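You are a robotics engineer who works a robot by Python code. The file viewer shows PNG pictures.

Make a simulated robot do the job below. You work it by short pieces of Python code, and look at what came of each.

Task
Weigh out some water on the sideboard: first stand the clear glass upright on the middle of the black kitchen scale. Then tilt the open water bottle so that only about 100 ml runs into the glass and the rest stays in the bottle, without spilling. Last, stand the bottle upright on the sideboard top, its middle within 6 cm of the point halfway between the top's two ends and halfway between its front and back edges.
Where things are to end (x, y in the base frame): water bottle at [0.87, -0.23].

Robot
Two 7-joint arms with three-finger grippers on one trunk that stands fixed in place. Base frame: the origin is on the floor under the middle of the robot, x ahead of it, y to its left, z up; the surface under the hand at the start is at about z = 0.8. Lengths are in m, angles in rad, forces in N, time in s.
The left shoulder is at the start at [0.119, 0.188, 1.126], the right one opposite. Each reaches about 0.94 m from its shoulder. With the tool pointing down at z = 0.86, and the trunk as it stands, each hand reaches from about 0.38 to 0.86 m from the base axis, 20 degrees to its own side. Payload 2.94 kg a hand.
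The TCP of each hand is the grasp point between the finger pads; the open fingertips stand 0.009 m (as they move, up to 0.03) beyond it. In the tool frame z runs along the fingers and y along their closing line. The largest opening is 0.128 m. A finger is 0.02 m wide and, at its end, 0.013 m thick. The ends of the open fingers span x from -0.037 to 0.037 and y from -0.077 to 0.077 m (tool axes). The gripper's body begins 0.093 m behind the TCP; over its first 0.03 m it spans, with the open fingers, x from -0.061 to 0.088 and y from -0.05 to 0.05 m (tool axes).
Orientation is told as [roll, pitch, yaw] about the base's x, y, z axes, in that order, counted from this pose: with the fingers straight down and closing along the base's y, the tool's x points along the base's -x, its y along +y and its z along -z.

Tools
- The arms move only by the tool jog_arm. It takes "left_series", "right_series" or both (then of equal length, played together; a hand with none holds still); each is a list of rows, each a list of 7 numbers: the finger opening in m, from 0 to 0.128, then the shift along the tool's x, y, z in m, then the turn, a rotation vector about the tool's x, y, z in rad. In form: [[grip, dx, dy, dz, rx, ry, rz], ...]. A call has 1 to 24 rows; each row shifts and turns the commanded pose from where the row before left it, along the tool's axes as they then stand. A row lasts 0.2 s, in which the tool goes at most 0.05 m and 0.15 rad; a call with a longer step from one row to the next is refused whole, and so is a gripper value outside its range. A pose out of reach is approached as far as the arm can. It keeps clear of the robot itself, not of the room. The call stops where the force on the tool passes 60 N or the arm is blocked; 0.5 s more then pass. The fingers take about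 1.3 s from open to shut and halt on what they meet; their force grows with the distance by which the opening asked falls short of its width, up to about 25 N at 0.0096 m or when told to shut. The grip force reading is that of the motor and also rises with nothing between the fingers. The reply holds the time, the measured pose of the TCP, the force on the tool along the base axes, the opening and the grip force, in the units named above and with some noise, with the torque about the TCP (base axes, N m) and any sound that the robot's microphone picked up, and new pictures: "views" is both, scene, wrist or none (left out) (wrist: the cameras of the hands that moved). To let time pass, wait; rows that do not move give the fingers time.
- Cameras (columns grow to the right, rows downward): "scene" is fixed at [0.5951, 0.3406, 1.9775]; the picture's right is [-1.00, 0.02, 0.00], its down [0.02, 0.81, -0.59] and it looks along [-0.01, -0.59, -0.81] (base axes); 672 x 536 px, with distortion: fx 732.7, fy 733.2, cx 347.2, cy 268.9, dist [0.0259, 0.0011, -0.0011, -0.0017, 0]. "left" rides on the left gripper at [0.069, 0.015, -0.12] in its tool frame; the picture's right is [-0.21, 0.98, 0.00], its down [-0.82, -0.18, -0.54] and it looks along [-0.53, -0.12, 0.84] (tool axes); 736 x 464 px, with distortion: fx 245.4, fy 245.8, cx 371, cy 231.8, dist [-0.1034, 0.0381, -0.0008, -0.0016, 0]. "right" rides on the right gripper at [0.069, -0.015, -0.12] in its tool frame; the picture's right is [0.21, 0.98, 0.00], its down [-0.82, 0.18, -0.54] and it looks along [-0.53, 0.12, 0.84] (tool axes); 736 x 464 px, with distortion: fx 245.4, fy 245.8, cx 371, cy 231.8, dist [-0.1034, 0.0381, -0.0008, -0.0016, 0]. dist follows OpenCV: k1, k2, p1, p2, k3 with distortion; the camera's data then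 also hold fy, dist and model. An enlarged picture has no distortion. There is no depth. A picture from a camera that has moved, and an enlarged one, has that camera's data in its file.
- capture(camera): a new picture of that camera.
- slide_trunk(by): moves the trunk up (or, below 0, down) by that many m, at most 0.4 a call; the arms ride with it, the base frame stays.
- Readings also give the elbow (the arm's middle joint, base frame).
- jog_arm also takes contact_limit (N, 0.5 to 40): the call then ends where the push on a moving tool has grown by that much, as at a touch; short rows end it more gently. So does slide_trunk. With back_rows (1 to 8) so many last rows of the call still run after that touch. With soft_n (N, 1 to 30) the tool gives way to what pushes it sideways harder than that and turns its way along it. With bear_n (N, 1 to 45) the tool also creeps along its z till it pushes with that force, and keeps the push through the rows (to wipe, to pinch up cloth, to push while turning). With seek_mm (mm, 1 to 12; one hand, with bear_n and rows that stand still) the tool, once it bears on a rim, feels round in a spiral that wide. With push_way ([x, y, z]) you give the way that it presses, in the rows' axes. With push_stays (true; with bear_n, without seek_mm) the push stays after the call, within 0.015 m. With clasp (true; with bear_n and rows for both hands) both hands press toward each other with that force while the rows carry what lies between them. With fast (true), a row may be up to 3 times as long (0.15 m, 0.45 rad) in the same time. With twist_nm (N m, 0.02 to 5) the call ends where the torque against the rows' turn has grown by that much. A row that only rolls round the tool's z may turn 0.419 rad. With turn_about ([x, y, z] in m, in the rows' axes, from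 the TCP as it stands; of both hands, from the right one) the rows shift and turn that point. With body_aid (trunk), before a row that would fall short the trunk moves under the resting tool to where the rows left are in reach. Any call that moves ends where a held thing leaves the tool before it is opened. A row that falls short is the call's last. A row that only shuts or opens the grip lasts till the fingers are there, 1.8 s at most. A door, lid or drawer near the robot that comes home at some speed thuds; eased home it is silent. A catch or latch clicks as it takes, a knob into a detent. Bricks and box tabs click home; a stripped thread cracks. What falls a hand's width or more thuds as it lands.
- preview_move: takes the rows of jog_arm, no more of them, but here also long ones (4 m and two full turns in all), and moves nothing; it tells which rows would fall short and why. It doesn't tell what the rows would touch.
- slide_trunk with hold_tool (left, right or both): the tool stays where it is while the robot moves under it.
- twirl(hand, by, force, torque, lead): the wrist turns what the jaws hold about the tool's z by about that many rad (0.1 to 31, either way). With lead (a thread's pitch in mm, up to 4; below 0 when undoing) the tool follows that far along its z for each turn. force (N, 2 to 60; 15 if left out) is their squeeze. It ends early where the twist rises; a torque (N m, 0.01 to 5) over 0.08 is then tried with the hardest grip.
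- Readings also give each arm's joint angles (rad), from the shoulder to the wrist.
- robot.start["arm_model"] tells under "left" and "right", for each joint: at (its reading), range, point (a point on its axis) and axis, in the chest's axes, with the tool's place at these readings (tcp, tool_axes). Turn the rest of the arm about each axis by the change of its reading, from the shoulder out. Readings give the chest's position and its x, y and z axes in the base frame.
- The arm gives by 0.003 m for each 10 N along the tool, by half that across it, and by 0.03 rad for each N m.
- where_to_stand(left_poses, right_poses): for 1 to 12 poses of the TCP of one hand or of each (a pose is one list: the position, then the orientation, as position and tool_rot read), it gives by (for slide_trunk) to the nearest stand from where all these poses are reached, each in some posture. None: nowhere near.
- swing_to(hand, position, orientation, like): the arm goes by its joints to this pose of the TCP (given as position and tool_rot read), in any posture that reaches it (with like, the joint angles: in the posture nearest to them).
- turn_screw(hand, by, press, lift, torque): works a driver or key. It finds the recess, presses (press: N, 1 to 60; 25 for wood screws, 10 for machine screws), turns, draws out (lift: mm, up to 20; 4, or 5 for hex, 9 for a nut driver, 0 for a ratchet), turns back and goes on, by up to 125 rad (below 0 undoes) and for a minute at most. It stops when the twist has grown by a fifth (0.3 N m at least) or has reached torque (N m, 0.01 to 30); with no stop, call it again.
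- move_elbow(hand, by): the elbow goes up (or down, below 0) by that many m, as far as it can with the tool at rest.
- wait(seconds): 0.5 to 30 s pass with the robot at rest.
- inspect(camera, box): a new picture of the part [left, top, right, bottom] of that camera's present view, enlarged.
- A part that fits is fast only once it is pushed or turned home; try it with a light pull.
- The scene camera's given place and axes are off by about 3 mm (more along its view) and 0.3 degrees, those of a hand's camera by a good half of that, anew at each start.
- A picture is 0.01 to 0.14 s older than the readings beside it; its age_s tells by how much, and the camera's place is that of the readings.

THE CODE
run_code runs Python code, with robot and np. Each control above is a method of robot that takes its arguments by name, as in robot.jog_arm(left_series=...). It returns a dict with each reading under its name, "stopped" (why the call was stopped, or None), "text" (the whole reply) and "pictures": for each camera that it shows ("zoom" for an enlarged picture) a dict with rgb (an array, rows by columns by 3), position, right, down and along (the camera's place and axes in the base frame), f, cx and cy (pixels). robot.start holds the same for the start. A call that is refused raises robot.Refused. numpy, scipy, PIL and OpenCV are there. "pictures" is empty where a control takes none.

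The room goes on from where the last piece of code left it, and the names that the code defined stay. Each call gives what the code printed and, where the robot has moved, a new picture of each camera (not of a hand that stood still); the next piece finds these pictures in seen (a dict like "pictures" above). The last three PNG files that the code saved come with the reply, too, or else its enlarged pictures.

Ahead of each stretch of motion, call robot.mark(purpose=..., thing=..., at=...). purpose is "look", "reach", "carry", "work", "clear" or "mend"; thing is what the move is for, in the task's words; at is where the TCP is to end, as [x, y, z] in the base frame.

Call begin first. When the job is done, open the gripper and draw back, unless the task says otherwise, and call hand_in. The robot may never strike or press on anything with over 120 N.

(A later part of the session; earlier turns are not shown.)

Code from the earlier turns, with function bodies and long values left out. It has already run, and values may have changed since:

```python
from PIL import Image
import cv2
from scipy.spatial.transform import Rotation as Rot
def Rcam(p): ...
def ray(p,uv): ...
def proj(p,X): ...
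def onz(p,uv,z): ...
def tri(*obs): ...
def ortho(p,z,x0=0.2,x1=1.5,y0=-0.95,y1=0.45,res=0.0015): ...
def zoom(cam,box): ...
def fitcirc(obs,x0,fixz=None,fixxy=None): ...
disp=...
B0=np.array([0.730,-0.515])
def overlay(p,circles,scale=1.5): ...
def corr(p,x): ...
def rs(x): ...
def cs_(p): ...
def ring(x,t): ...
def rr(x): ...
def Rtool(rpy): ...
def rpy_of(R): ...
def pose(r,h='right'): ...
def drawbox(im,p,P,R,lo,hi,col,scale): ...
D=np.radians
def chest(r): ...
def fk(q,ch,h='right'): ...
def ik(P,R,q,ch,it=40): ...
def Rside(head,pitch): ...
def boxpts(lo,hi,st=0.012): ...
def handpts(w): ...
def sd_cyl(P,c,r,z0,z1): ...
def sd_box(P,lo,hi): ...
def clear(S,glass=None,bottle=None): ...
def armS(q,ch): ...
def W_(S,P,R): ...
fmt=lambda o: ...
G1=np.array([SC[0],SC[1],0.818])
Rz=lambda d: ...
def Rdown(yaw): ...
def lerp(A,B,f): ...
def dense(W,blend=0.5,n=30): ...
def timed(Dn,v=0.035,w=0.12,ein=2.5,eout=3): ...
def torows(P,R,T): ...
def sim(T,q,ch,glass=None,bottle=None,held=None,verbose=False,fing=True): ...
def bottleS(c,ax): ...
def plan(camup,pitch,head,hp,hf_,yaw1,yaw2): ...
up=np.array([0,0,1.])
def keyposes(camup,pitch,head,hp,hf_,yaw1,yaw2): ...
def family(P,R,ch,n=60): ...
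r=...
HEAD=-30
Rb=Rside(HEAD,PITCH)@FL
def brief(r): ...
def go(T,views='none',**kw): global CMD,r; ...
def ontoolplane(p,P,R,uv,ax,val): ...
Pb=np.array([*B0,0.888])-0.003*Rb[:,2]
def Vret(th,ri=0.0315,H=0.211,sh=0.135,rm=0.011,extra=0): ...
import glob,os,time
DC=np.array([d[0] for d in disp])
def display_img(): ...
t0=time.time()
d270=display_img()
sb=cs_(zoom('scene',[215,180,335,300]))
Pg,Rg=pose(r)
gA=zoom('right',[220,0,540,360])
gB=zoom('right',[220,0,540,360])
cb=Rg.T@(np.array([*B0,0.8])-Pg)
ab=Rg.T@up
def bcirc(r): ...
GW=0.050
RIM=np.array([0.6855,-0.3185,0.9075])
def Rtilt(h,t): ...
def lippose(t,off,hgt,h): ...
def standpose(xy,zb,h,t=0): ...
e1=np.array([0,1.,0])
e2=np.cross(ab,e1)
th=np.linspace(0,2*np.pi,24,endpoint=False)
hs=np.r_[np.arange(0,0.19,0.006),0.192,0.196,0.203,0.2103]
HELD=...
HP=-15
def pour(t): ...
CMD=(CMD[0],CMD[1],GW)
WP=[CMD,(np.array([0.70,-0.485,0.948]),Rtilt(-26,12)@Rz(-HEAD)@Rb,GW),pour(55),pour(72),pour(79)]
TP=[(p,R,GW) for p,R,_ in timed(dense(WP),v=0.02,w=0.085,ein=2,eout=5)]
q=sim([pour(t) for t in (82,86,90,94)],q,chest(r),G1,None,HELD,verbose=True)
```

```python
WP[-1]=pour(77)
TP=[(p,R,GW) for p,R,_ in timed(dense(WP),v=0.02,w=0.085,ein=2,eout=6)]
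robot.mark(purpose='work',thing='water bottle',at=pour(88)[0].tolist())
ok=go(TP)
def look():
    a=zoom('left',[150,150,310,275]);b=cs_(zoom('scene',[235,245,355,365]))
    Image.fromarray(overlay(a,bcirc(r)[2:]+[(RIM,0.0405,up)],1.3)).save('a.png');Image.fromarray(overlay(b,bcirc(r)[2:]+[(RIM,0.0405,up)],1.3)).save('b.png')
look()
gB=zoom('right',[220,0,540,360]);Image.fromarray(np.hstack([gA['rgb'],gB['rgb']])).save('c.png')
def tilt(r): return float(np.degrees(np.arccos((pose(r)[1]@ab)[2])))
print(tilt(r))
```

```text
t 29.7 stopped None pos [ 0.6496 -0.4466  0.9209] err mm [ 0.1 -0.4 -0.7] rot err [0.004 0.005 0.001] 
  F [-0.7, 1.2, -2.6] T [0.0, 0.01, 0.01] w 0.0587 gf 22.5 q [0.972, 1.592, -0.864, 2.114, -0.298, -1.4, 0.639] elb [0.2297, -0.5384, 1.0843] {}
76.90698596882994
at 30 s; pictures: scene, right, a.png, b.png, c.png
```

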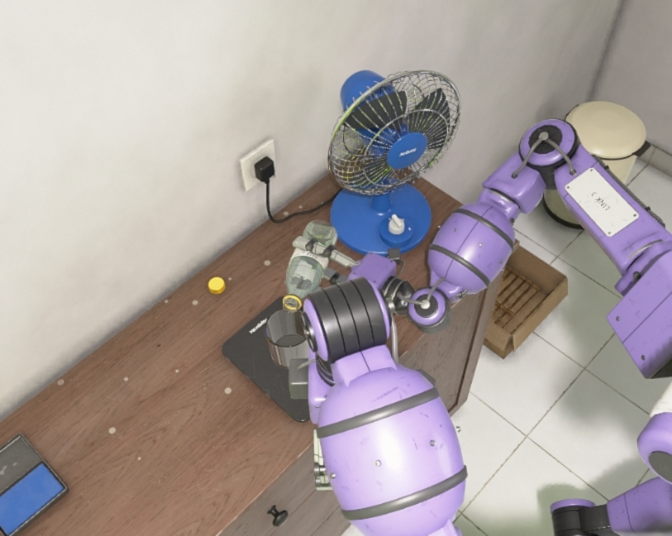

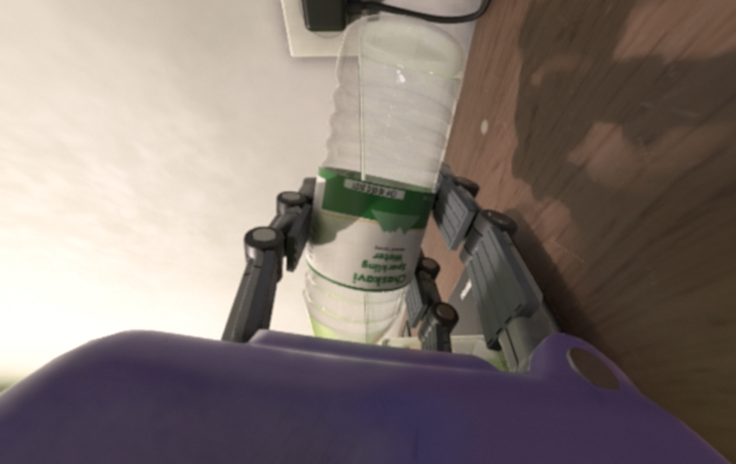

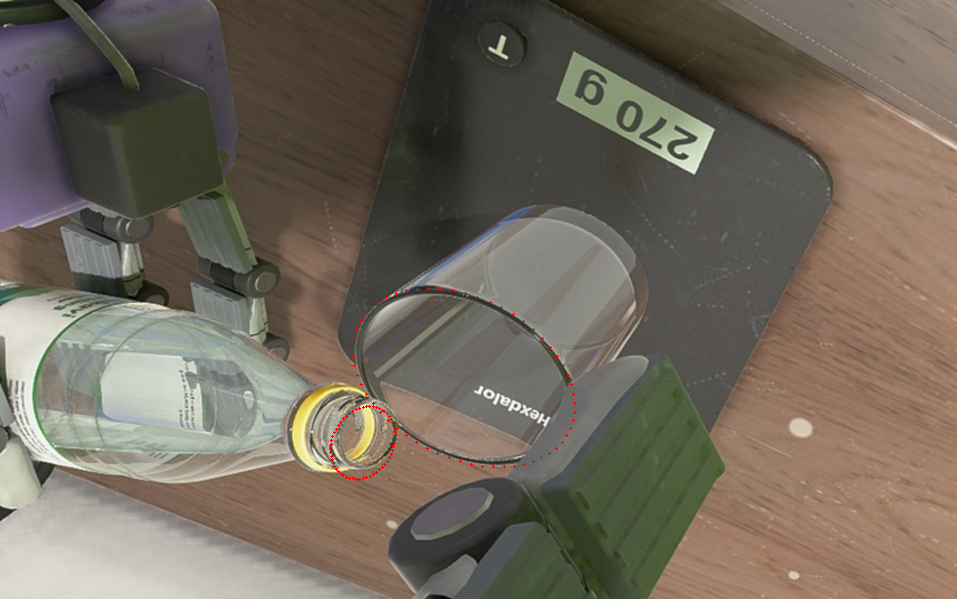

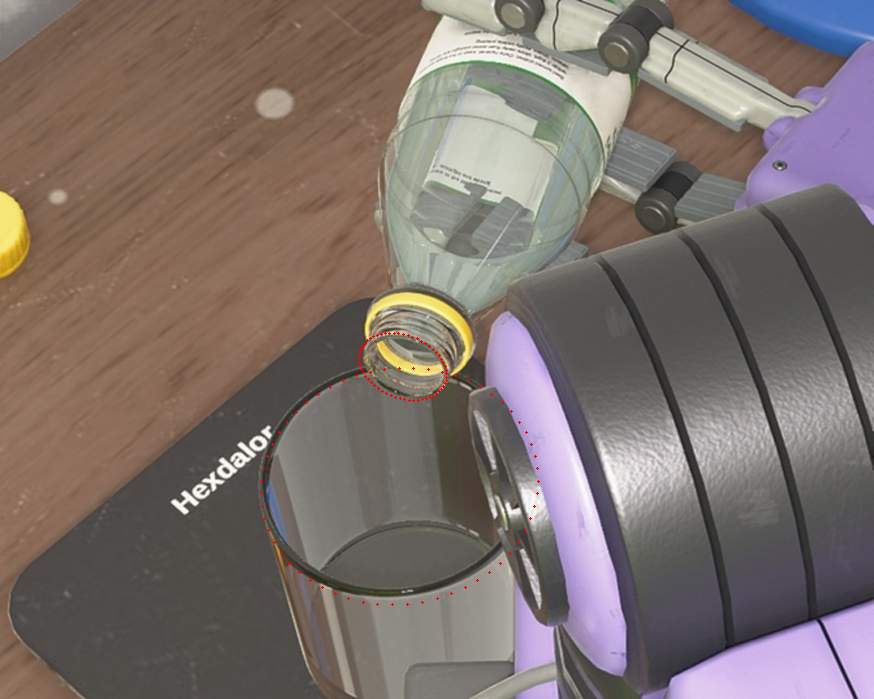

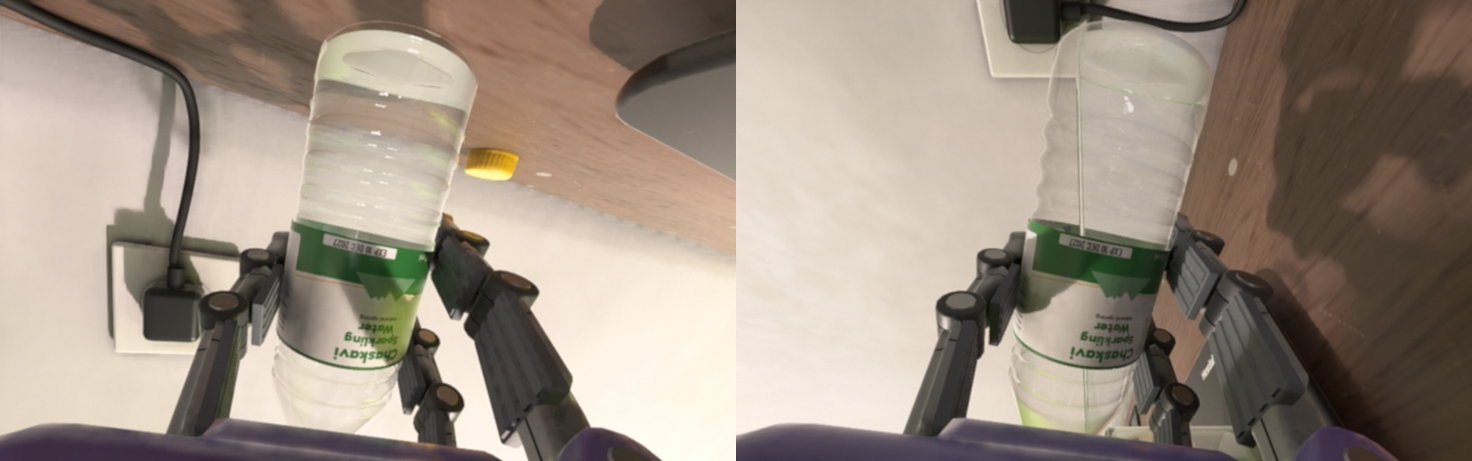

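```python
P,R=pose(r);A_=R@ab;B_=P+R@cb
dn=-(up-A_*A_[2]);dn/=np.linalg.norm(dn);sd=np.cross(A_,dn);lipz=(B_+0.2103*A_+0.011*dn)[2];print('lip z',lipz,'cam z',gB['position'][2])
for uv in [(1079-736,50),(1081-736,150),(1083-736,230),(1086-736,410)]:
    o,d=ray(gB,uv);print(d[2],o[2]+d[2]*0.12)
a=zoom('left',[150,195,235,260]);b=cs_(zoom('scene',[250,235,360,325]))
def waterline(lev,ri=0.0315):
    out=[]
    for h in np.arange(0.004,0.2103,0.003):
        rr_=np.interp(h,[0,0.135,0.191,0.211],[ri,ri,0.011,0.011]);c=B_+h*A_;k=(lev-c[2])/dn[2]
        if abs(k)<rr_:
            for sg in(1,-1):out.append(c+k*dn+sg*sd*np.sqrt(rr_**2-k*k))
    return np.array(out)
for nm,p,sh in(('a',a,[-0.0025,0,0]),('b',b,[0,0,0])):
    im=overlay(p,[])
    for dl,col in((0.004,(255,0,0)),(0.009,(0,0,255)),(0.015,(255,0,255))):
        for q_ in proj(p,waterline(lipz-dl)+sh):cv2.circle(im,tuple(int(v) for v in q_*1.5),1,col,-1)
    Image.fromarray(im).save(nm+'.png')
print([(dl,Vret(76.9,extra=-dl)) for dl in(0.004,0.009,0.012,0.015)])
Image.fromarray(overlay(zoom('right',[290,0,490,200]),[])).save('c.png')
```

```text
lip z 0.9376029232230564 cam z 0.931
-0.034260510262582804 0.9268887387684901
-0.03427314261581832 0.9268872228861018
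-0.033670426425611674 0.9269595488289266
-0.019513681802275116 0.928658358183727
[(0.004, 374.464171037986), (0.009, 329.73301373295266), (0.012, 301.55081311402876), (0.015, 273.06663428630856)]
at 30 s; pictures: a.png, b.png, c.png
```

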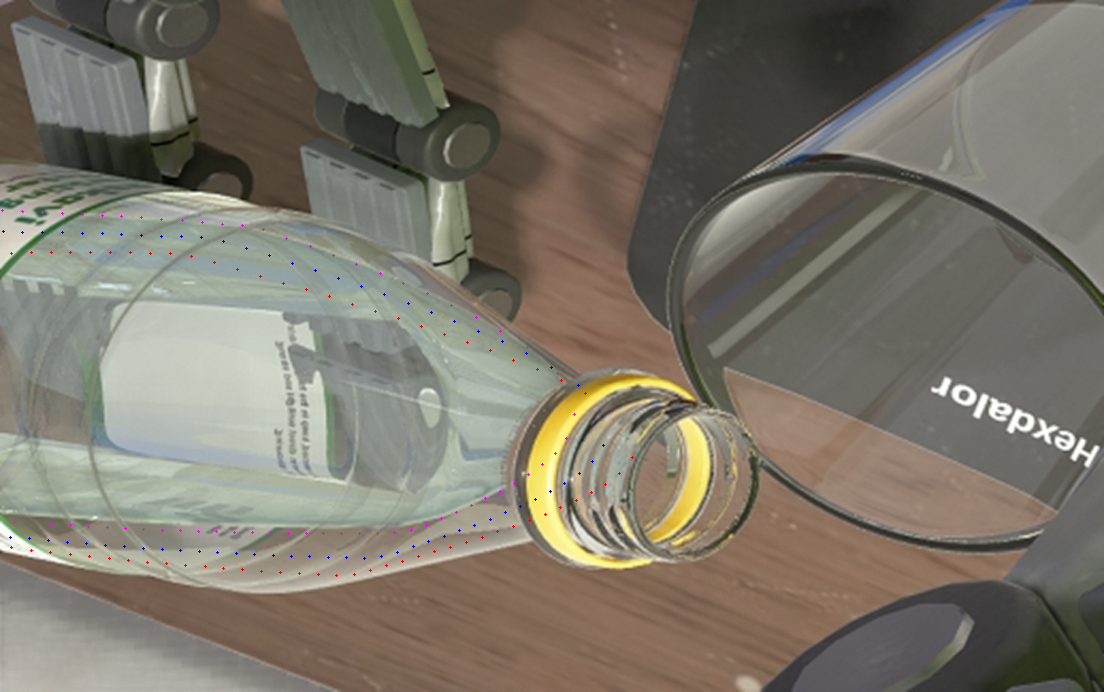

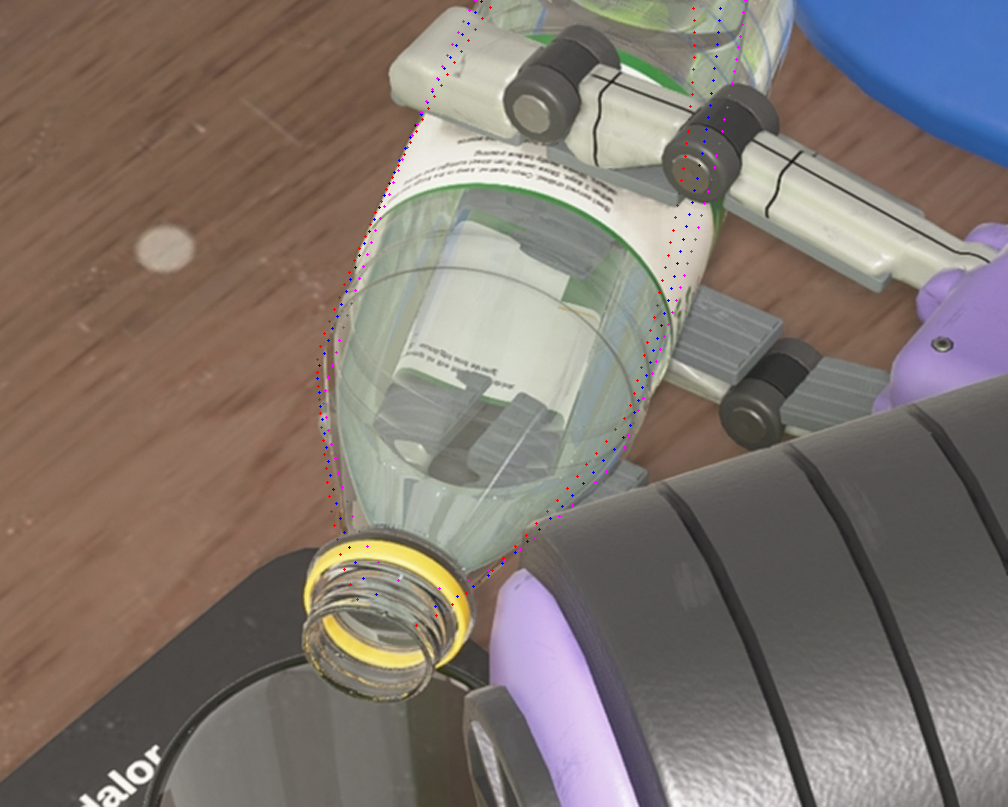

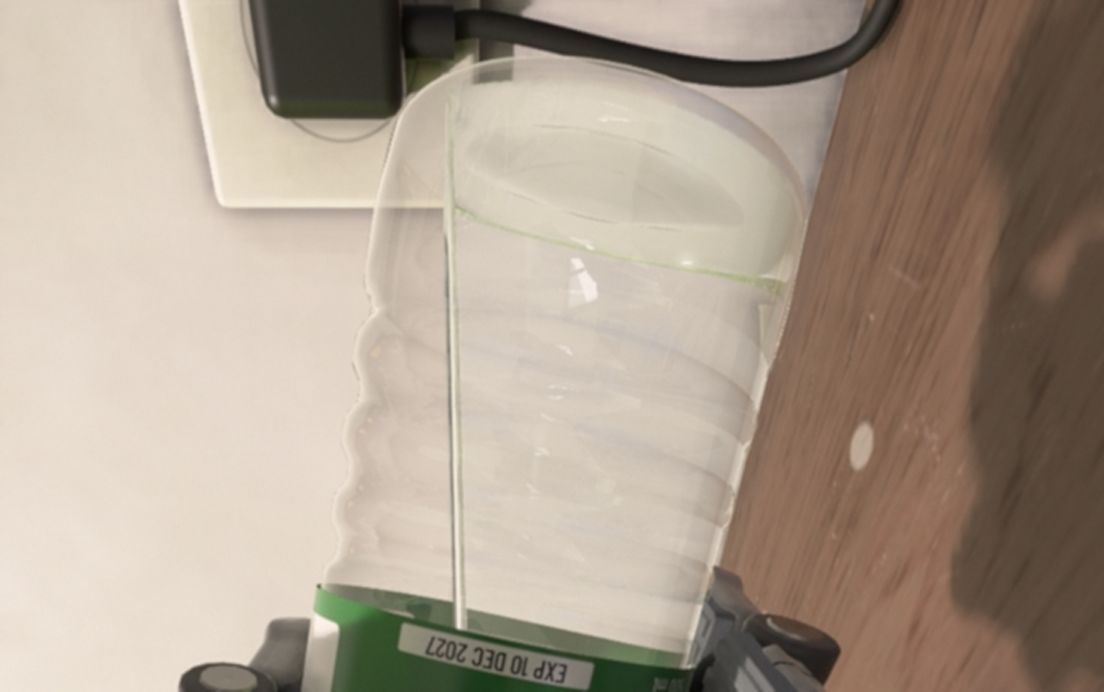

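```python
def readings(n=2):
    ims=[]
    for i in range(n):
        z=robot.inspect(camera='left',box=[150,135,322,270]);p=z['pictures']['zoom']
        uv=proj(p,DC[[2,3,0,1]]).astype(np.float32)
        M=cv2.getPerspectiveTransform(uv,np.float32([[20,10],[260,10],[260,106],[20,106]]))
        ims.append(cv2.warpPerspective(np.ascontiguousarray(p['rgb']),M,(280,130),flags=cv2.INTER_CUBIC));print(z.get('t'),z['text'][:80])
        if i==0:Image.fromarray(p['rgb']).save('a.png')
    Image.fromarray(p['rgb']).save('b.png');Image.fromarray(np.hstack(ims)).save('c.png')
ok=go([pour(t) for t in (78,79.7,81.4,82.8,83.9,84.6,85)]);print(tilt(r))
readings(3)
```

```text
t 31.4 stopped None pos [ 0.6498 -0.4465  0.9288] err mm [ 0.4  0.  -1.1] rot err [ 0.004  0.002 -0.   ] 
  F [0.6, -0.6, -3.4] T [0.03, -0.04, -0.04] w 0.0587 gf 23.4 q [0.988, 1.59, -0.883, 2.114, -0.332, -1.426, 0.515] elb [0.2296, -0.5369, 1.0881] {}
84.88832621407204
None 3.21 times; it has an f, cx and cy of its own
None 3.21 times; it has an f, cx and cy of its own
None 3.21 times; it has an f, cx and cy of its own
at 32 s; pictures: scene, right, a.png, b.png, c.png
```

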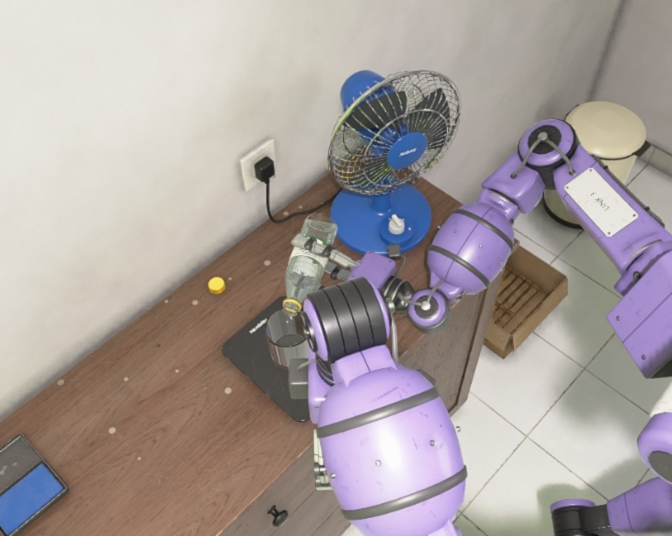

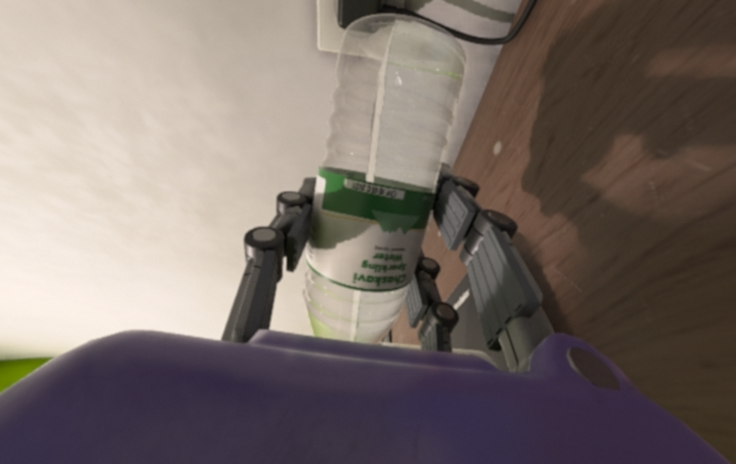

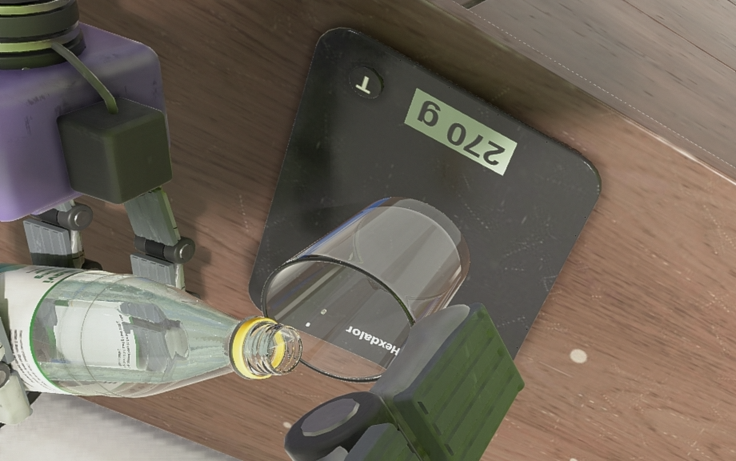

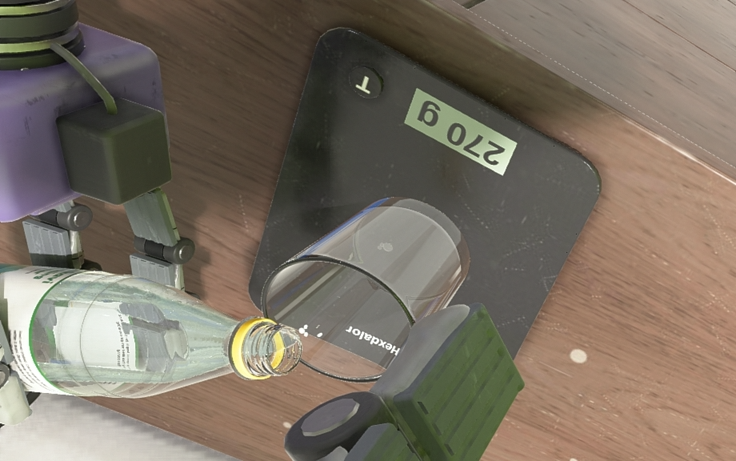

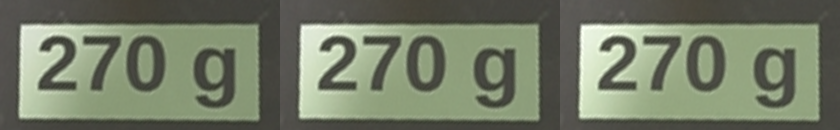

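```python
readings(1)
```

```text
None 3.21 times; it has an f, cx and cy of its own
at 35 s; pictures: a.png, b.png, c.png
```

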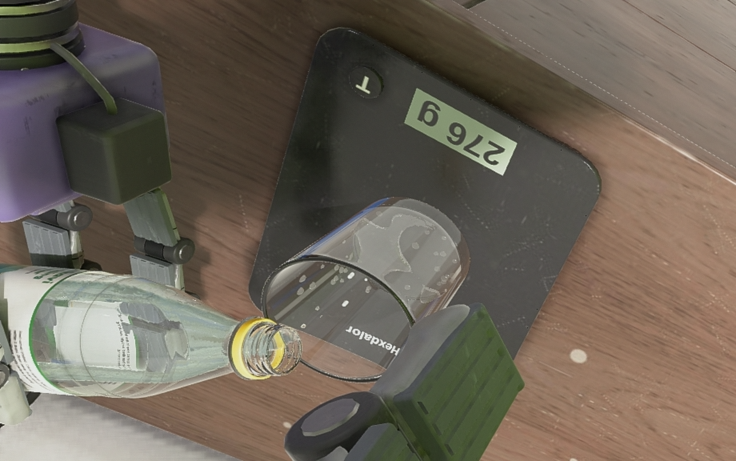

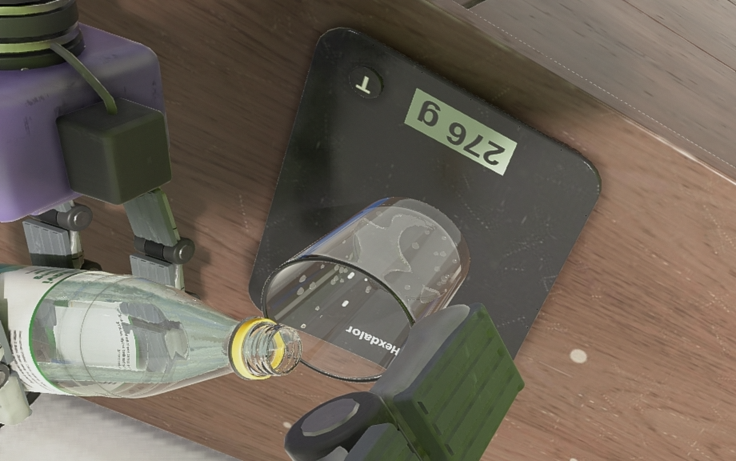

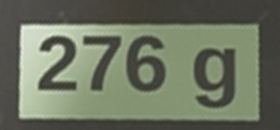

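```python
ok=go([pour(t) for t in (85.6,86.3,87,87.5,88,88.4,88.75,89)]);print(tilt(r))
readings(3)
```

```text
t 41.1 stopped None pos [ 0.6493 -0.4465  0.9369] err mm [-0.2 -0.3 -0.4] rot err [-0.     0.003 -0.001] 
  F [0.9, 0.4, -2.5] T [0.04, 0.04, 0.02] w 0.0587 gf 23.2 q [0.997, 1.597, -0.89, 2.117, -0.344, -1.435, 0.447] elb [0.2301, -0.539, 1.087] {}
89.12999620893363
None 3.21 times; it has an f, cx and cy of its own
None 3.21 times; it has an f, cx and cy of its own
None 3.21 times; it has an f, cx and cy of its own
at 41 s; pictures: scene, right, a.png, b.png, c.png
```

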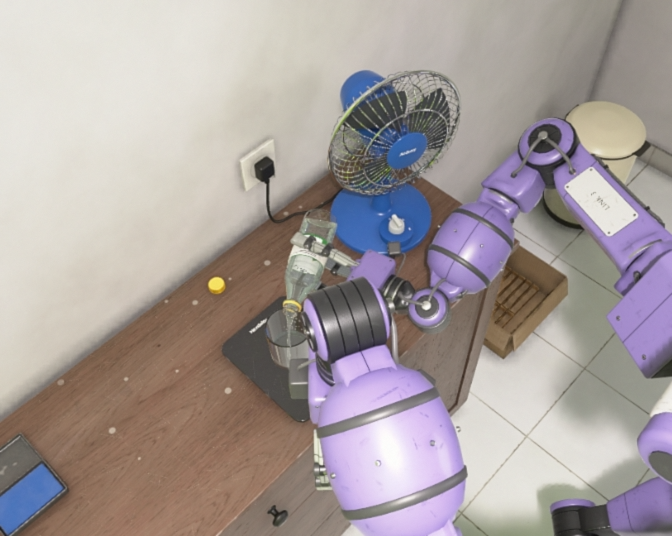

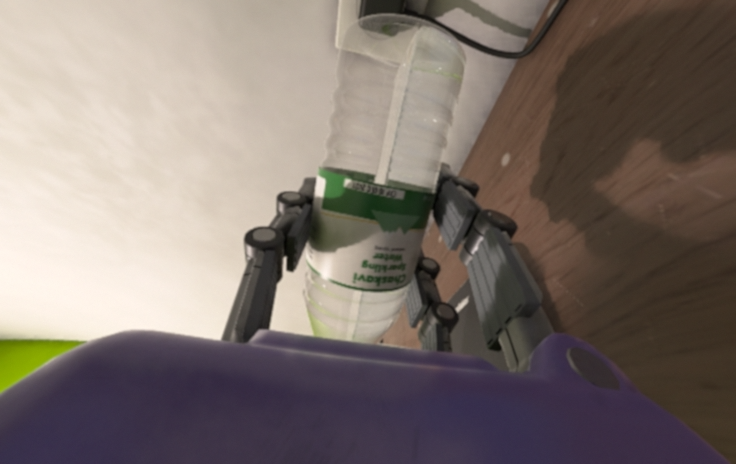

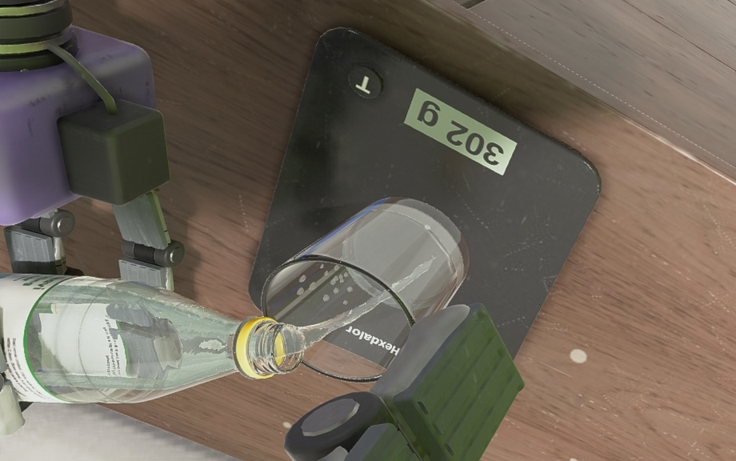

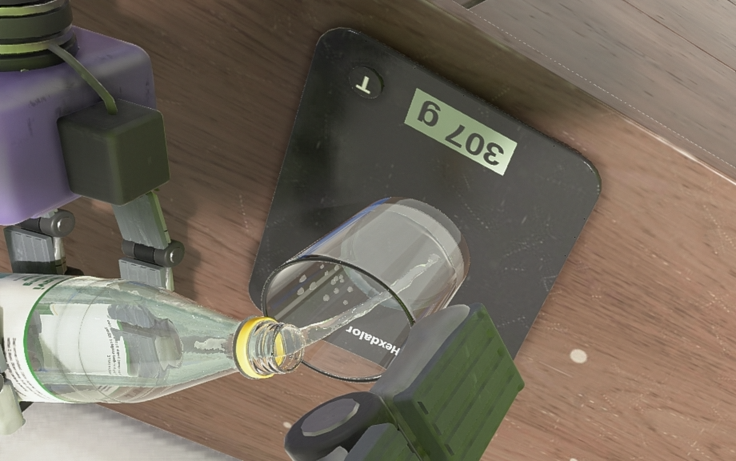

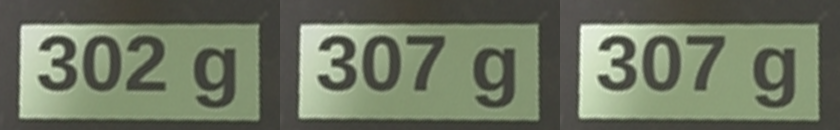

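```python
readings(1)
```

```text
None 3.21 times; it has an f, cx and cy of its own
at 44 s; pictures: a.png, b.png, c.png
```

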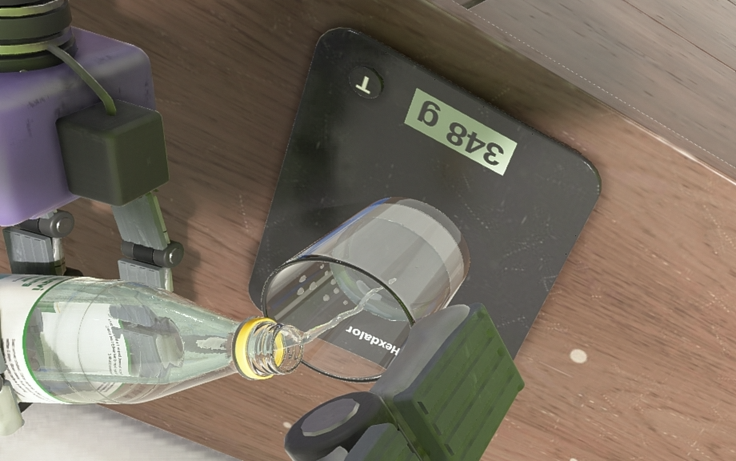

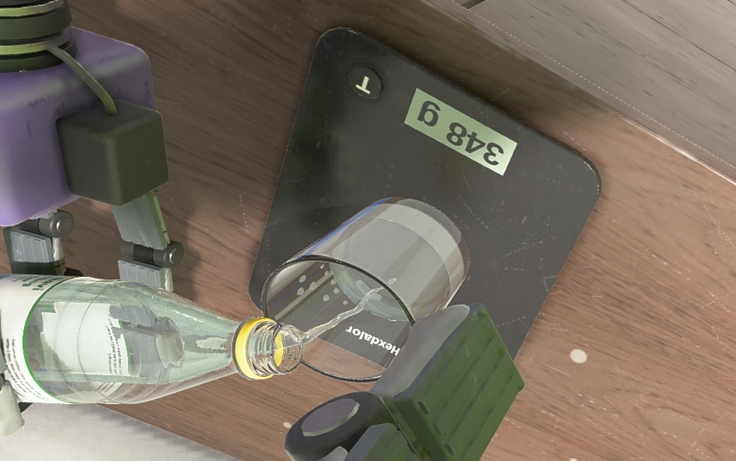

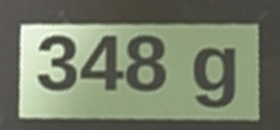

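```python
d1=display_img()
ok=go([pour(t) for t in (88,86,83.5,81,79,77.5,77)]);print(tilt(r))
readings(2);Image.fromarray(d1).save('a.png')
```

```text
t 49.9 stopped None pos [ 0.649  -0.4466  0.9204] err mm [-0.5 -0.4 -1.2] rot err [0.003 0.003 0.   ] 
  F [0.1, 0.5, -2.3] T [0.05, 0.01, -0.04] w 0.0581 gf 22.4 q [0.984, 1.595, -0.881, 2.115, -0.298, -1.401, 0.646] elb [0.2293, -0.5402, 1.0826] {}
76.93896182045974
None 3.21 times; it has an f, cx and cy of its own
None 3.21 times; it has an f, cx and cy of its own
at 50 s; pictures: scene, right, b.png, c.png, a.png
```

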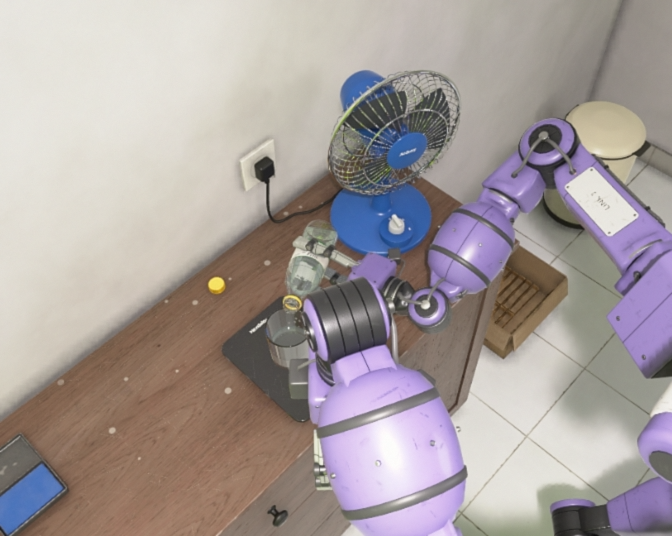

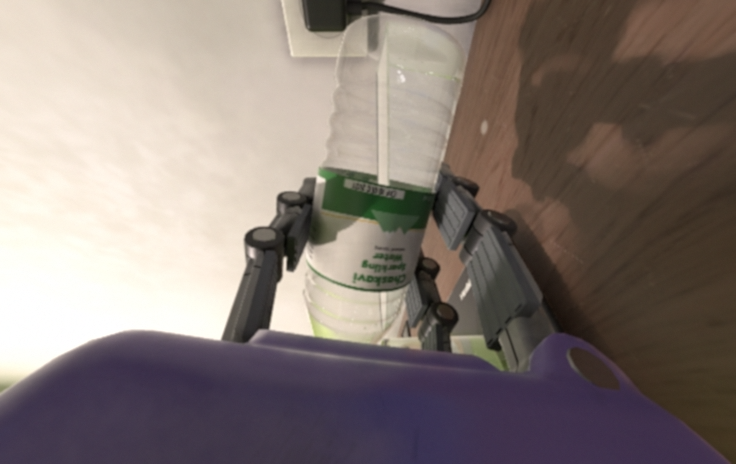

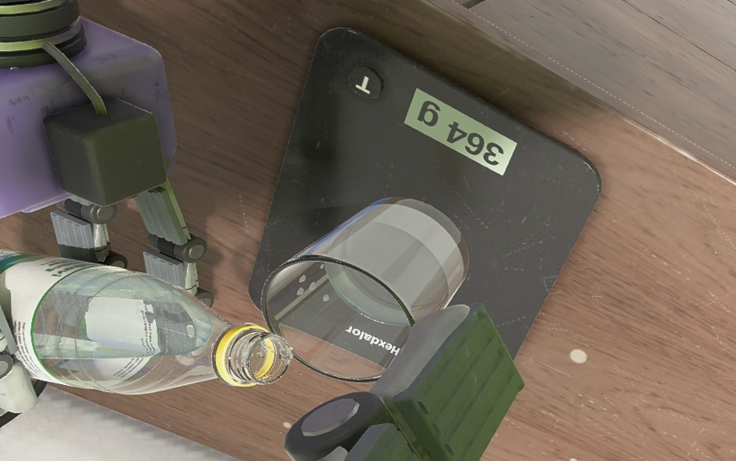

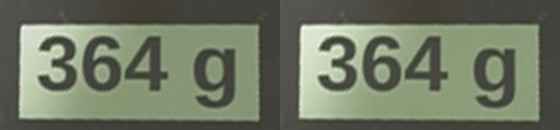

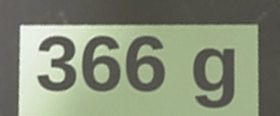

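```python
readings(2)
Image.fromarray(zoom('scene',[215,255,345,425])['rgb']).save('a.png')
Image.fromarray(overlay(zoom('left',[185,175,285,255]),[])).save('b.png')
```

```text
None 3.21 times; it has an f, cx and cy of its own
None 3.21 times; it has an f, cx and cy of its own
at 50 s; pictures: c.png, a.png, b.png
```

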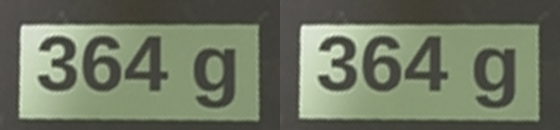

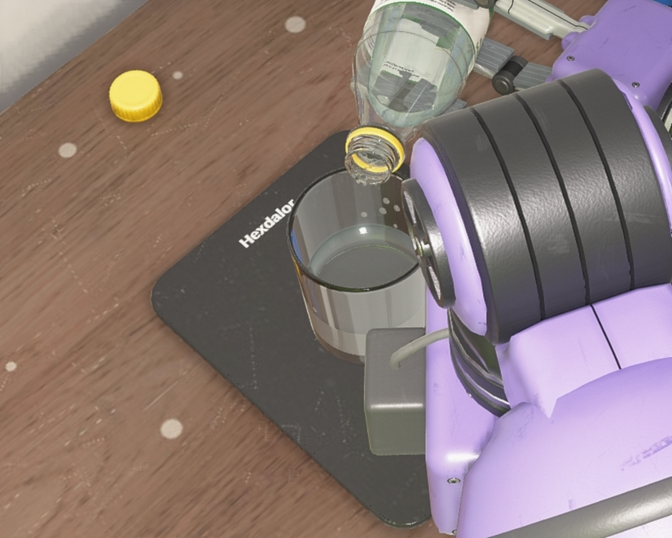

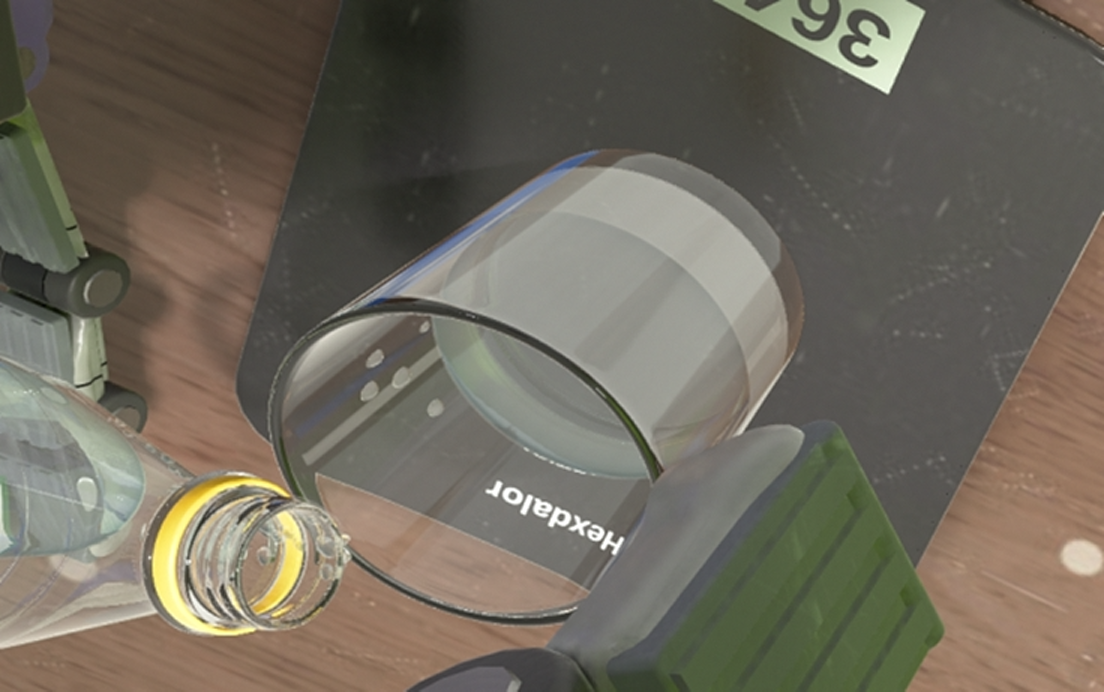

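```python
def pour2(t):
    p,R,g_=pour(t);return (p+np.interp(t,[77,86],[0,0.005])*(Rz(HP)@[0,1,0]),R,g_)
ok=go([pour2(t) for t in (78.5,81,83.5,85.7,87.4,88.5,89.1,89.3,89.35,89.4,89.45,89.45,89.45,88.4,86.3,83.7,81,79,77.5,77)]);print(tilt(r))
readings(2)
```

```text
t 54.4 stopped None pos [ 0.6506 -0.4476  0.9209] err mm [ 1.1 -1.4 -0.7] rot err [-0.004  0.001 -0.002] 
  F [0.4, -0.5, -2.3] T [0.04, -0.02, 0.0] w 0.0581 gf 22.9 q [0.969, 1.588, -0.864, 2.108, -0.305, -1.4, 0.637] elb [0.2267, -0.5385, 1.0847] {}
77.3094261654082
None 3.21 times; it has an f, cx and cy of its own
None 3.21 times; it has an f, cx and cy of its own
at 54 s; pictures: scene, a.png, b.png, c.png
```

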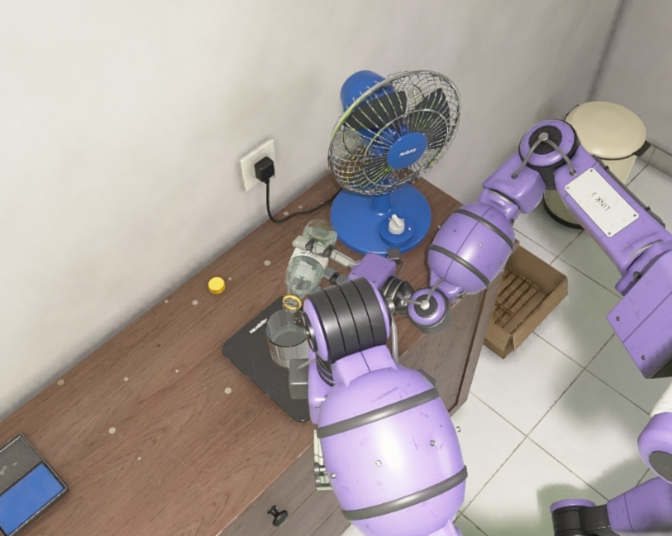

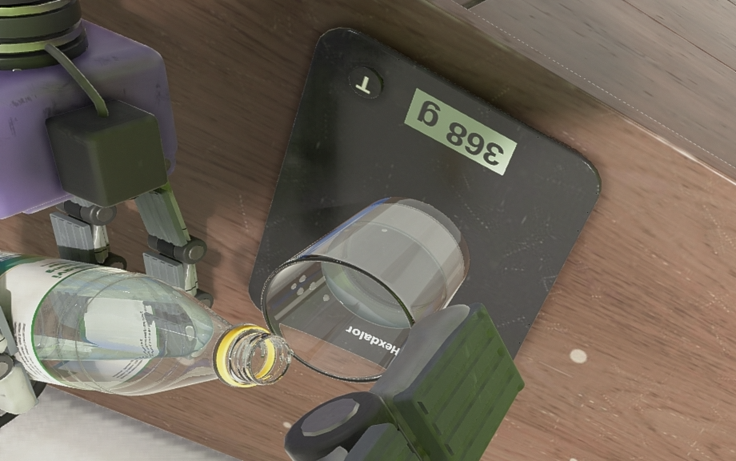

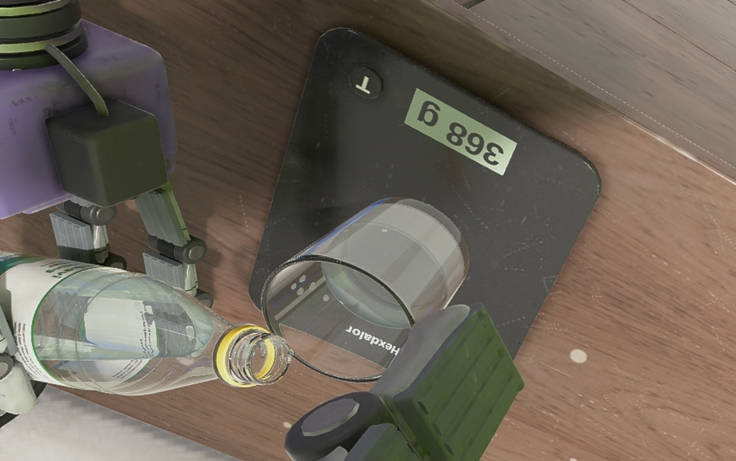

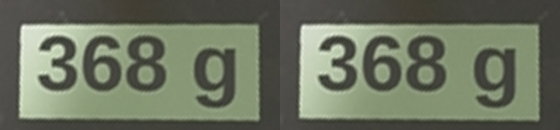

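```python
HF=-20;BT=np.array([0.87,-0.23])
end=standpose(BT,0.8,HF)
WD=[CMD,(np.array([0.67,-0.445,0.965]),Rtilt(-16,42)@Rz(-HEAD)@Rb,GW),standpose([0.745,-0.395],0.925,-18),standpose(BT,0.915,HF),standpose(BT,0.807,HF)]
TD=[(p,R,GW) for p,R,_ in timed(dense(WD,[0.5,(0.5,0.3),(0.3,0.6)]),v=0.028,w=0.125,ein=2,eout=3.5)]
q=sim(TD,np.array(r['right_joint angles']),chest(r),G1,None,HELD,verbose=True)
WE=[(end[0],end[1],.105),(end[0]-0.07*end[1][:,2],end[1],.105),(end[0]-0.13*end[1][:,2]+0.01*up,end[1],.105)]
TE=[(p,R,.105) for p,R,_ in timed(dense(WE),v=0.03)]
q=sim(TE,q,chest(r),G1,BT,verbose=True)
print(robot.preview_move(right_series=torows(CMD[0],CMD[1],TD[::2]+[end]+TE))['text'])
Image.fromarray(display_img()).save('a.png')
```

```text
[ 0.6505 -0.4461  0.9237] [ 0.97  1.59 -0.85  2.11 -0.29 -1.39  0.66] fan 62 tab 61 scale 56 wall 91 left 274 glass 18
[ 0.6535 -0.446   0.9301] [ 0.97  1.6  -0.83  2.12 -0.24 -1.37  0.72] fan 66 tab 66 scale 62 wall 90 left 266 glass 29
[ 0.6575 -0.4457  0.9386] [ 0.97  1.62 -0.79  2.13 -0.18 -1.34  0.81] fan 72 tab 69 scale 65 wall 89 left 257 glass 28
[ 0.6617 -0.4453  0.9471] [ 0.97  1.64 -0.75  2.13 -0.12 -1.3   0.9 ] fan 79 tab 70 scale 70 wall 89 left 249 glass 30
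[ 0.6674 -0.4434  0.9555] [ 0.97  1.66 -0.72  2.13 -0.07 -1.27  0.98] fan 87 tab 73 scale 76 wall 89 left 241 glass 34
[ 0.6746 -0.4398  0.9637] [ 0.98  1.66 -0.68  2.12 -0.01 -1.23  1.06] fan 90 tab 76 scale 69 wall 90 left 233 glass 42
[ 0.6832 -0.4349  0.9719] [ 0.99  1.66 -0.65  2.11  0.04 -1.2   1.13] fan 93 tab 80 scale 65 wall 91 left 224 glass 40
[ 0.6932 -0.4285  0.98  ] [ 1.    1.64 -0.62  2.09  0.09 -1.17  1.19] fan 92 tab 86 scale 68 wall 92 left 215 glass 35
[ 0.7043 -0.421   0.988 ] [ 1.02  1.62 -0.59  2.07  0.13 -1.15  1.24] fan 90 tab 93 scale 75 wall 94 left 206 glass 36
[ 0.7169 -0.4117  0.9959] [ 1.05  1.59 -0.56  2.04  0.17 -1.13  1.29] fan 89 tab 101 scale 83 wall 96 left 195 glass 42
[ 0.7329 -0.3979  1.0035] [ 1.09  1.53 -0.53  2.01  0.21 -1.12  1.32] fan 88 tab 110 scale 92 wall 99 left 181 glass 32
[ 0.7514 -0.3793  1.009 ] [ 1.15  1.44 -0.53  1.96  0.22 -1.14  1.33] fan 85 tab 118 scale 100 wall 99 left 161 glass 24
[ 0.7688 -0.3591  1.0111] [ 1.21  1.36 -0.54  1.92  0.21 -1.17  1.32] fan 81 tab 121 scale 103 wall 101 left 140 glass 27
[ 0.7852 -0.338   1.0104] [ 1.28  1.28 -0.58  1.88  0.18 -1.21  1.29] fan 83 tab 121 scale 103 wall 105 left 118 glass 34
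[ 0.8014 -0.3166  1.0091] [ 1.34  1.21 -0.61  1.83  0.15 -1.24  1.27] fan 89 tab 120 scale 102 wall 108 left 98 glass 46
[ 0.8176 -0.2953  1.0078] [ 1.39  1.14 -0.64  1.78  0.12 -1.26  1.25] fan 97 tab 118 scale 100 wall 112 left 79 glass 45
[ 0.8337 -0.274   1.0063] [ 1.44  1.07 -0.67  1.71  0.09 -1.27  1.24] fan 109 tab 117 scale 101 wall 116 left 63 glass 48
[ 0.8493 -0.2534  0.9994] [ 1.48  1.   -0.7   1.65  0.06 -1.27  1.24] fan 122 tab 110 scale 102 wall 119 left 56 glass 58
[ 0.8613 -0.2376  0.9819] [ 1.49  0.94 -0.72  1.58  0.01 -1.26  1.26] fan 135 tab 93 scale 99 wall 122 left 64 glass 68
[ 0.8668 -0.2303  0.957 ] [ 1.48  0.91 -0.74  1.54 -0.03 -1.23  1.29] fan 144 tab 68 scale 87 wall 124 left 83 glass 67
[ 0.8677 -0.2291  0.9302] [ 1.45  0.88 -0.76  1.51 -0.07 -1.21  1.33] fan 149 tab 41 scale 62 wall 124 left 107 glass 54
[ 0.8677 -0.2291  0.9111] [ 1.43  0.87 -0.77  1.49 -0.1  -1.18  1.36] fan 153 tab 22 scale 45 wall 124 left 124 glass 46
[ 0.8677 -0.2291  0.8996] [ 1.42  0.86 -0.78  1.48 -0.12 -1.17  1.37] fan 156 tab 10 scale 36 wall 124 left 134 glass 43
[ 0.8677 -0.2291  0.8958] [ 1.42  0.86 -0.78  1.47 -0.13 -1.17  1.38] fan 157 tab 6 scale 32 wall 124 left 138 glass 42
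24 rows err 0.0002 dq 0.09 [ 1.42  0.86 -0.78  1.47 -0.13 -1.17  1.38] elb [ 0.39 -0.37  0.95] fan 62 tab 6 scale 32 wall 89 left 56 glass 18
[ 0.8631 -0.2275  0.8902] [ 1.4   0.86 -0.78  1.48 -0.14 -1.17  1.39] fan 157 tab 35 scale 26 wall 126 left 141 glass 43 bottle 20
[ 0.8495 -0.2225  0.8943] [ 1.39  0.87 -0.78  1.55 -0.14 -1.22  1.39] fan 153 tab 39 scale 27 wall 139 left 133 glass 53 bottle 20
[ 0.8268 -0.2143  0.9014] [ 1.37  0.89 -0.77  1.64 -0.14 -1.29  1.38] fan 149 tab 46 scale 29 wall 161 left 121 glass 47 bottle 25
[ 0.8044 -0.2061  0.9095] [ 1.35  0.9  -0.77  1.74 -0.14 -1.36  1.38] fan 145 tab 54 scale 36 wall 183 left 111 glass 36 bottle 38
[ 0.7825 -0.1981  0.9189] [ 1.34  0.92 -0.76  1.83 -0.14 -1.43  1.37] fan 143 tab 64 scale 48 wall 204 left 102 glass 28 bottle 55
[ 0.7645 -0.1916  0.9276] [ 1.33  0.92 -0.76  1.9  -0.13 -1.49  1.37] fan 142 tab 72 scale 63 wall 221 left 95 glass 28 bottle 72
[ 0.7538 -0.1877  0.9329] [ 1.33  0.93 -0.76  1.94 -0.13 -1.53  1.36] fan 141 tab 78 scale 73 wall 231 left 93 glass 31 bottle 83
[ 0.7502 -0.1864  0.9346] [ 1.32  0.93 -0.76  1.95 -0.13 -1.54  1.36] fan 141 tab 80 scale 76 wall 235 left 92 glass 32 bottle 86
8 rows err 0.0001 dq 0.10 [ 1.32  0.93 -0.76  1.95 -0.13 -1.54  1.36] elb [ 0.37 -0.4   0.95] fan 141 tab 35 scale 26 wall 126 left 92 glass 28 bottle 20
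every row is in reach
at 54 s; pictures: scene, a.png
```

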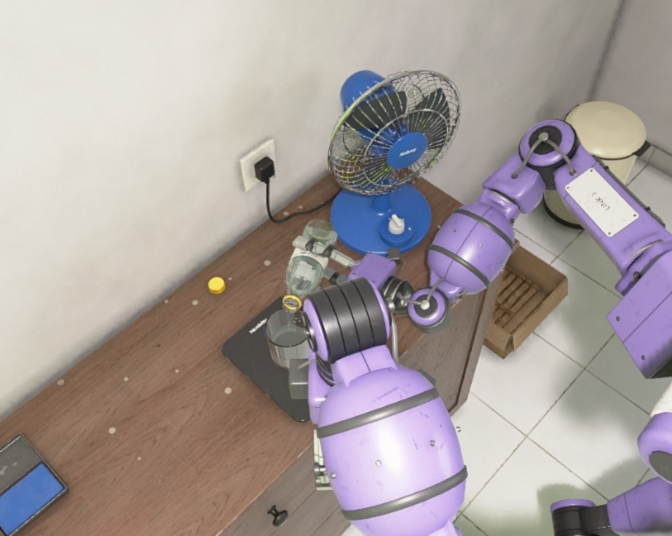

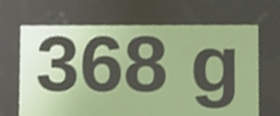

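```python
HF=-24
end=standpose(BT,0.8,HF)
WD=[CMD,(np.array([0.67,-0.445,0.968]),Rtilt(-16,42)@Rz(-HEAD)@Rb,GW),standpose([0.745,-0.395],0.932,-19),standpose(BT,0.905,HF),standpose(BT,0.808,HF)]
TD=[(p,R,GW) for p,R,_ in timed(dense(WD,[0.5,(0.5,0.3),(0.3,0.6)]),v=0.028,w=0.125,ein=2,eout=3.5)]
q=sim(TD,np.array(r['right_joint angles']),chest(r),G1,None,HELD)
pv=robot.preview_move(right_series=torows(CMD[0],CMD[1],TD[::2]+[end]))['text'];print(pv)
if pv.startswith('every'):
    robot.mark(purpose='carry',thing='water bottle',at=end[0].tolist())
    ok=go(TD)
    if ok:
        ok=go([(CMD[0]-d*up,CMD[1],GW) for d in (0.003,0.005,0.0065,0.008,0.009,0.010)],contact_limit=2.5)
gB=zoom('right',[220,0,540,360]);Image.fromarray(np.hstack([gA['rgb'],gB['rgb']])).save('a.png')
Image.fromarray(overlay(cs_(zoom('scene',[100,290,340,450])),[([*BT,0.803],0.031,up),([*BT,1.0103],0.013,up)])).save('b.png')
```

```text
23 rows err 0.0002 dq 0.09 [ 1.44  0.82 -0.79  1.44 -0.15 -1.24  1.4 ] elb [ 0.4  -0.35  0.95] fan 62 tab 7 scale 39 wall 89 left 55 glass 18
every row is in reach
t 59.2 stopped None pos [ 0.8678 -0.2302  0.8953] err mm [ 0.1 -1.2 -1.5] rot err [ 0.001  0.001 -0.003] 
  F [-0.3, -1.0, -1.4] T [0.02, 0.01, 0.01] w 0.0581 gf 22.4 q [1.45, 0.834, -0.805, 1.443, -0.14, -1.246, 1.41] elb [0.4028, -0.3544, 0.9543] {}
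t 61.0 stopped stopped in row 6 (right hand): the force on the tool changed by as much as was asked; the commanded pose now lies on the row's line, as far along as the tool got pos [ 0.8675 -0.2309  0.8898] err mm [-0.2 -1.9  3. ] rot err [ 0.002 -0.001 -0.001] 
  F [0.1, 0.1, 0.4] T [0.06, 0.0, 0.01] w 0.0581 gf 22.3 q [1.443, 0.827, -0.805, 1.431, -0.15, -1.234, 1.419] elb [0.4033, -0.3539, 0.9539] {}
t: 61.0
left_position: [0.59, -0.0297, 1.1478]
left_tool_rot: [0.0, -0.001, 0.002]
left_ft_force: [-0.4, -0.4, -0.7]
left_wrist_torque: [-0.02, -0.04, -0.04]
left_gripper_width: 0.1279
left_grasp_force: 0.1
left_joint angles: [2.365, 0.763, -1.019, 1.377, -1.354, 2.009, -1.906]
left_elbow: [0.4601, 0.248, 1.2392]
right_position: [0.8675, -0.2309, 0.8898]
right_tool_rot: [0.007, -1.292, -0.427]
right_ft_force: [0.1, 0.1, 0.4]
right_wrist_torque: [0.06, 0.0, 0.01]
right_gripper_width: 0.0581
right_grasp_force: 22.3
right_joint angles: [1.443, 0.827, -0.805, 1.431, -0.15, -1.234, 1.419]
right_elbow: [0.4033, -0.3539, 0.9539]
right joints allow a turn about the tool's z of: [2.967, -0.873]
trunk travel left (down, up): [-0.321, 0.227]
chest position: [0.069, -0.0001, 1.1178]
chest axes: [[0.8335, 0.0, -0.5525], [0.0, 1.0, 0.0], [0.5525, 0.0, 0.8335]]
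stopped in row 6 (right hand): the force on the tool changed by as much as was asked; the commanded pose now lies on the row's line, as far along as the tool got
at 61 s; pictures: scene, right, a.png, b.png
```

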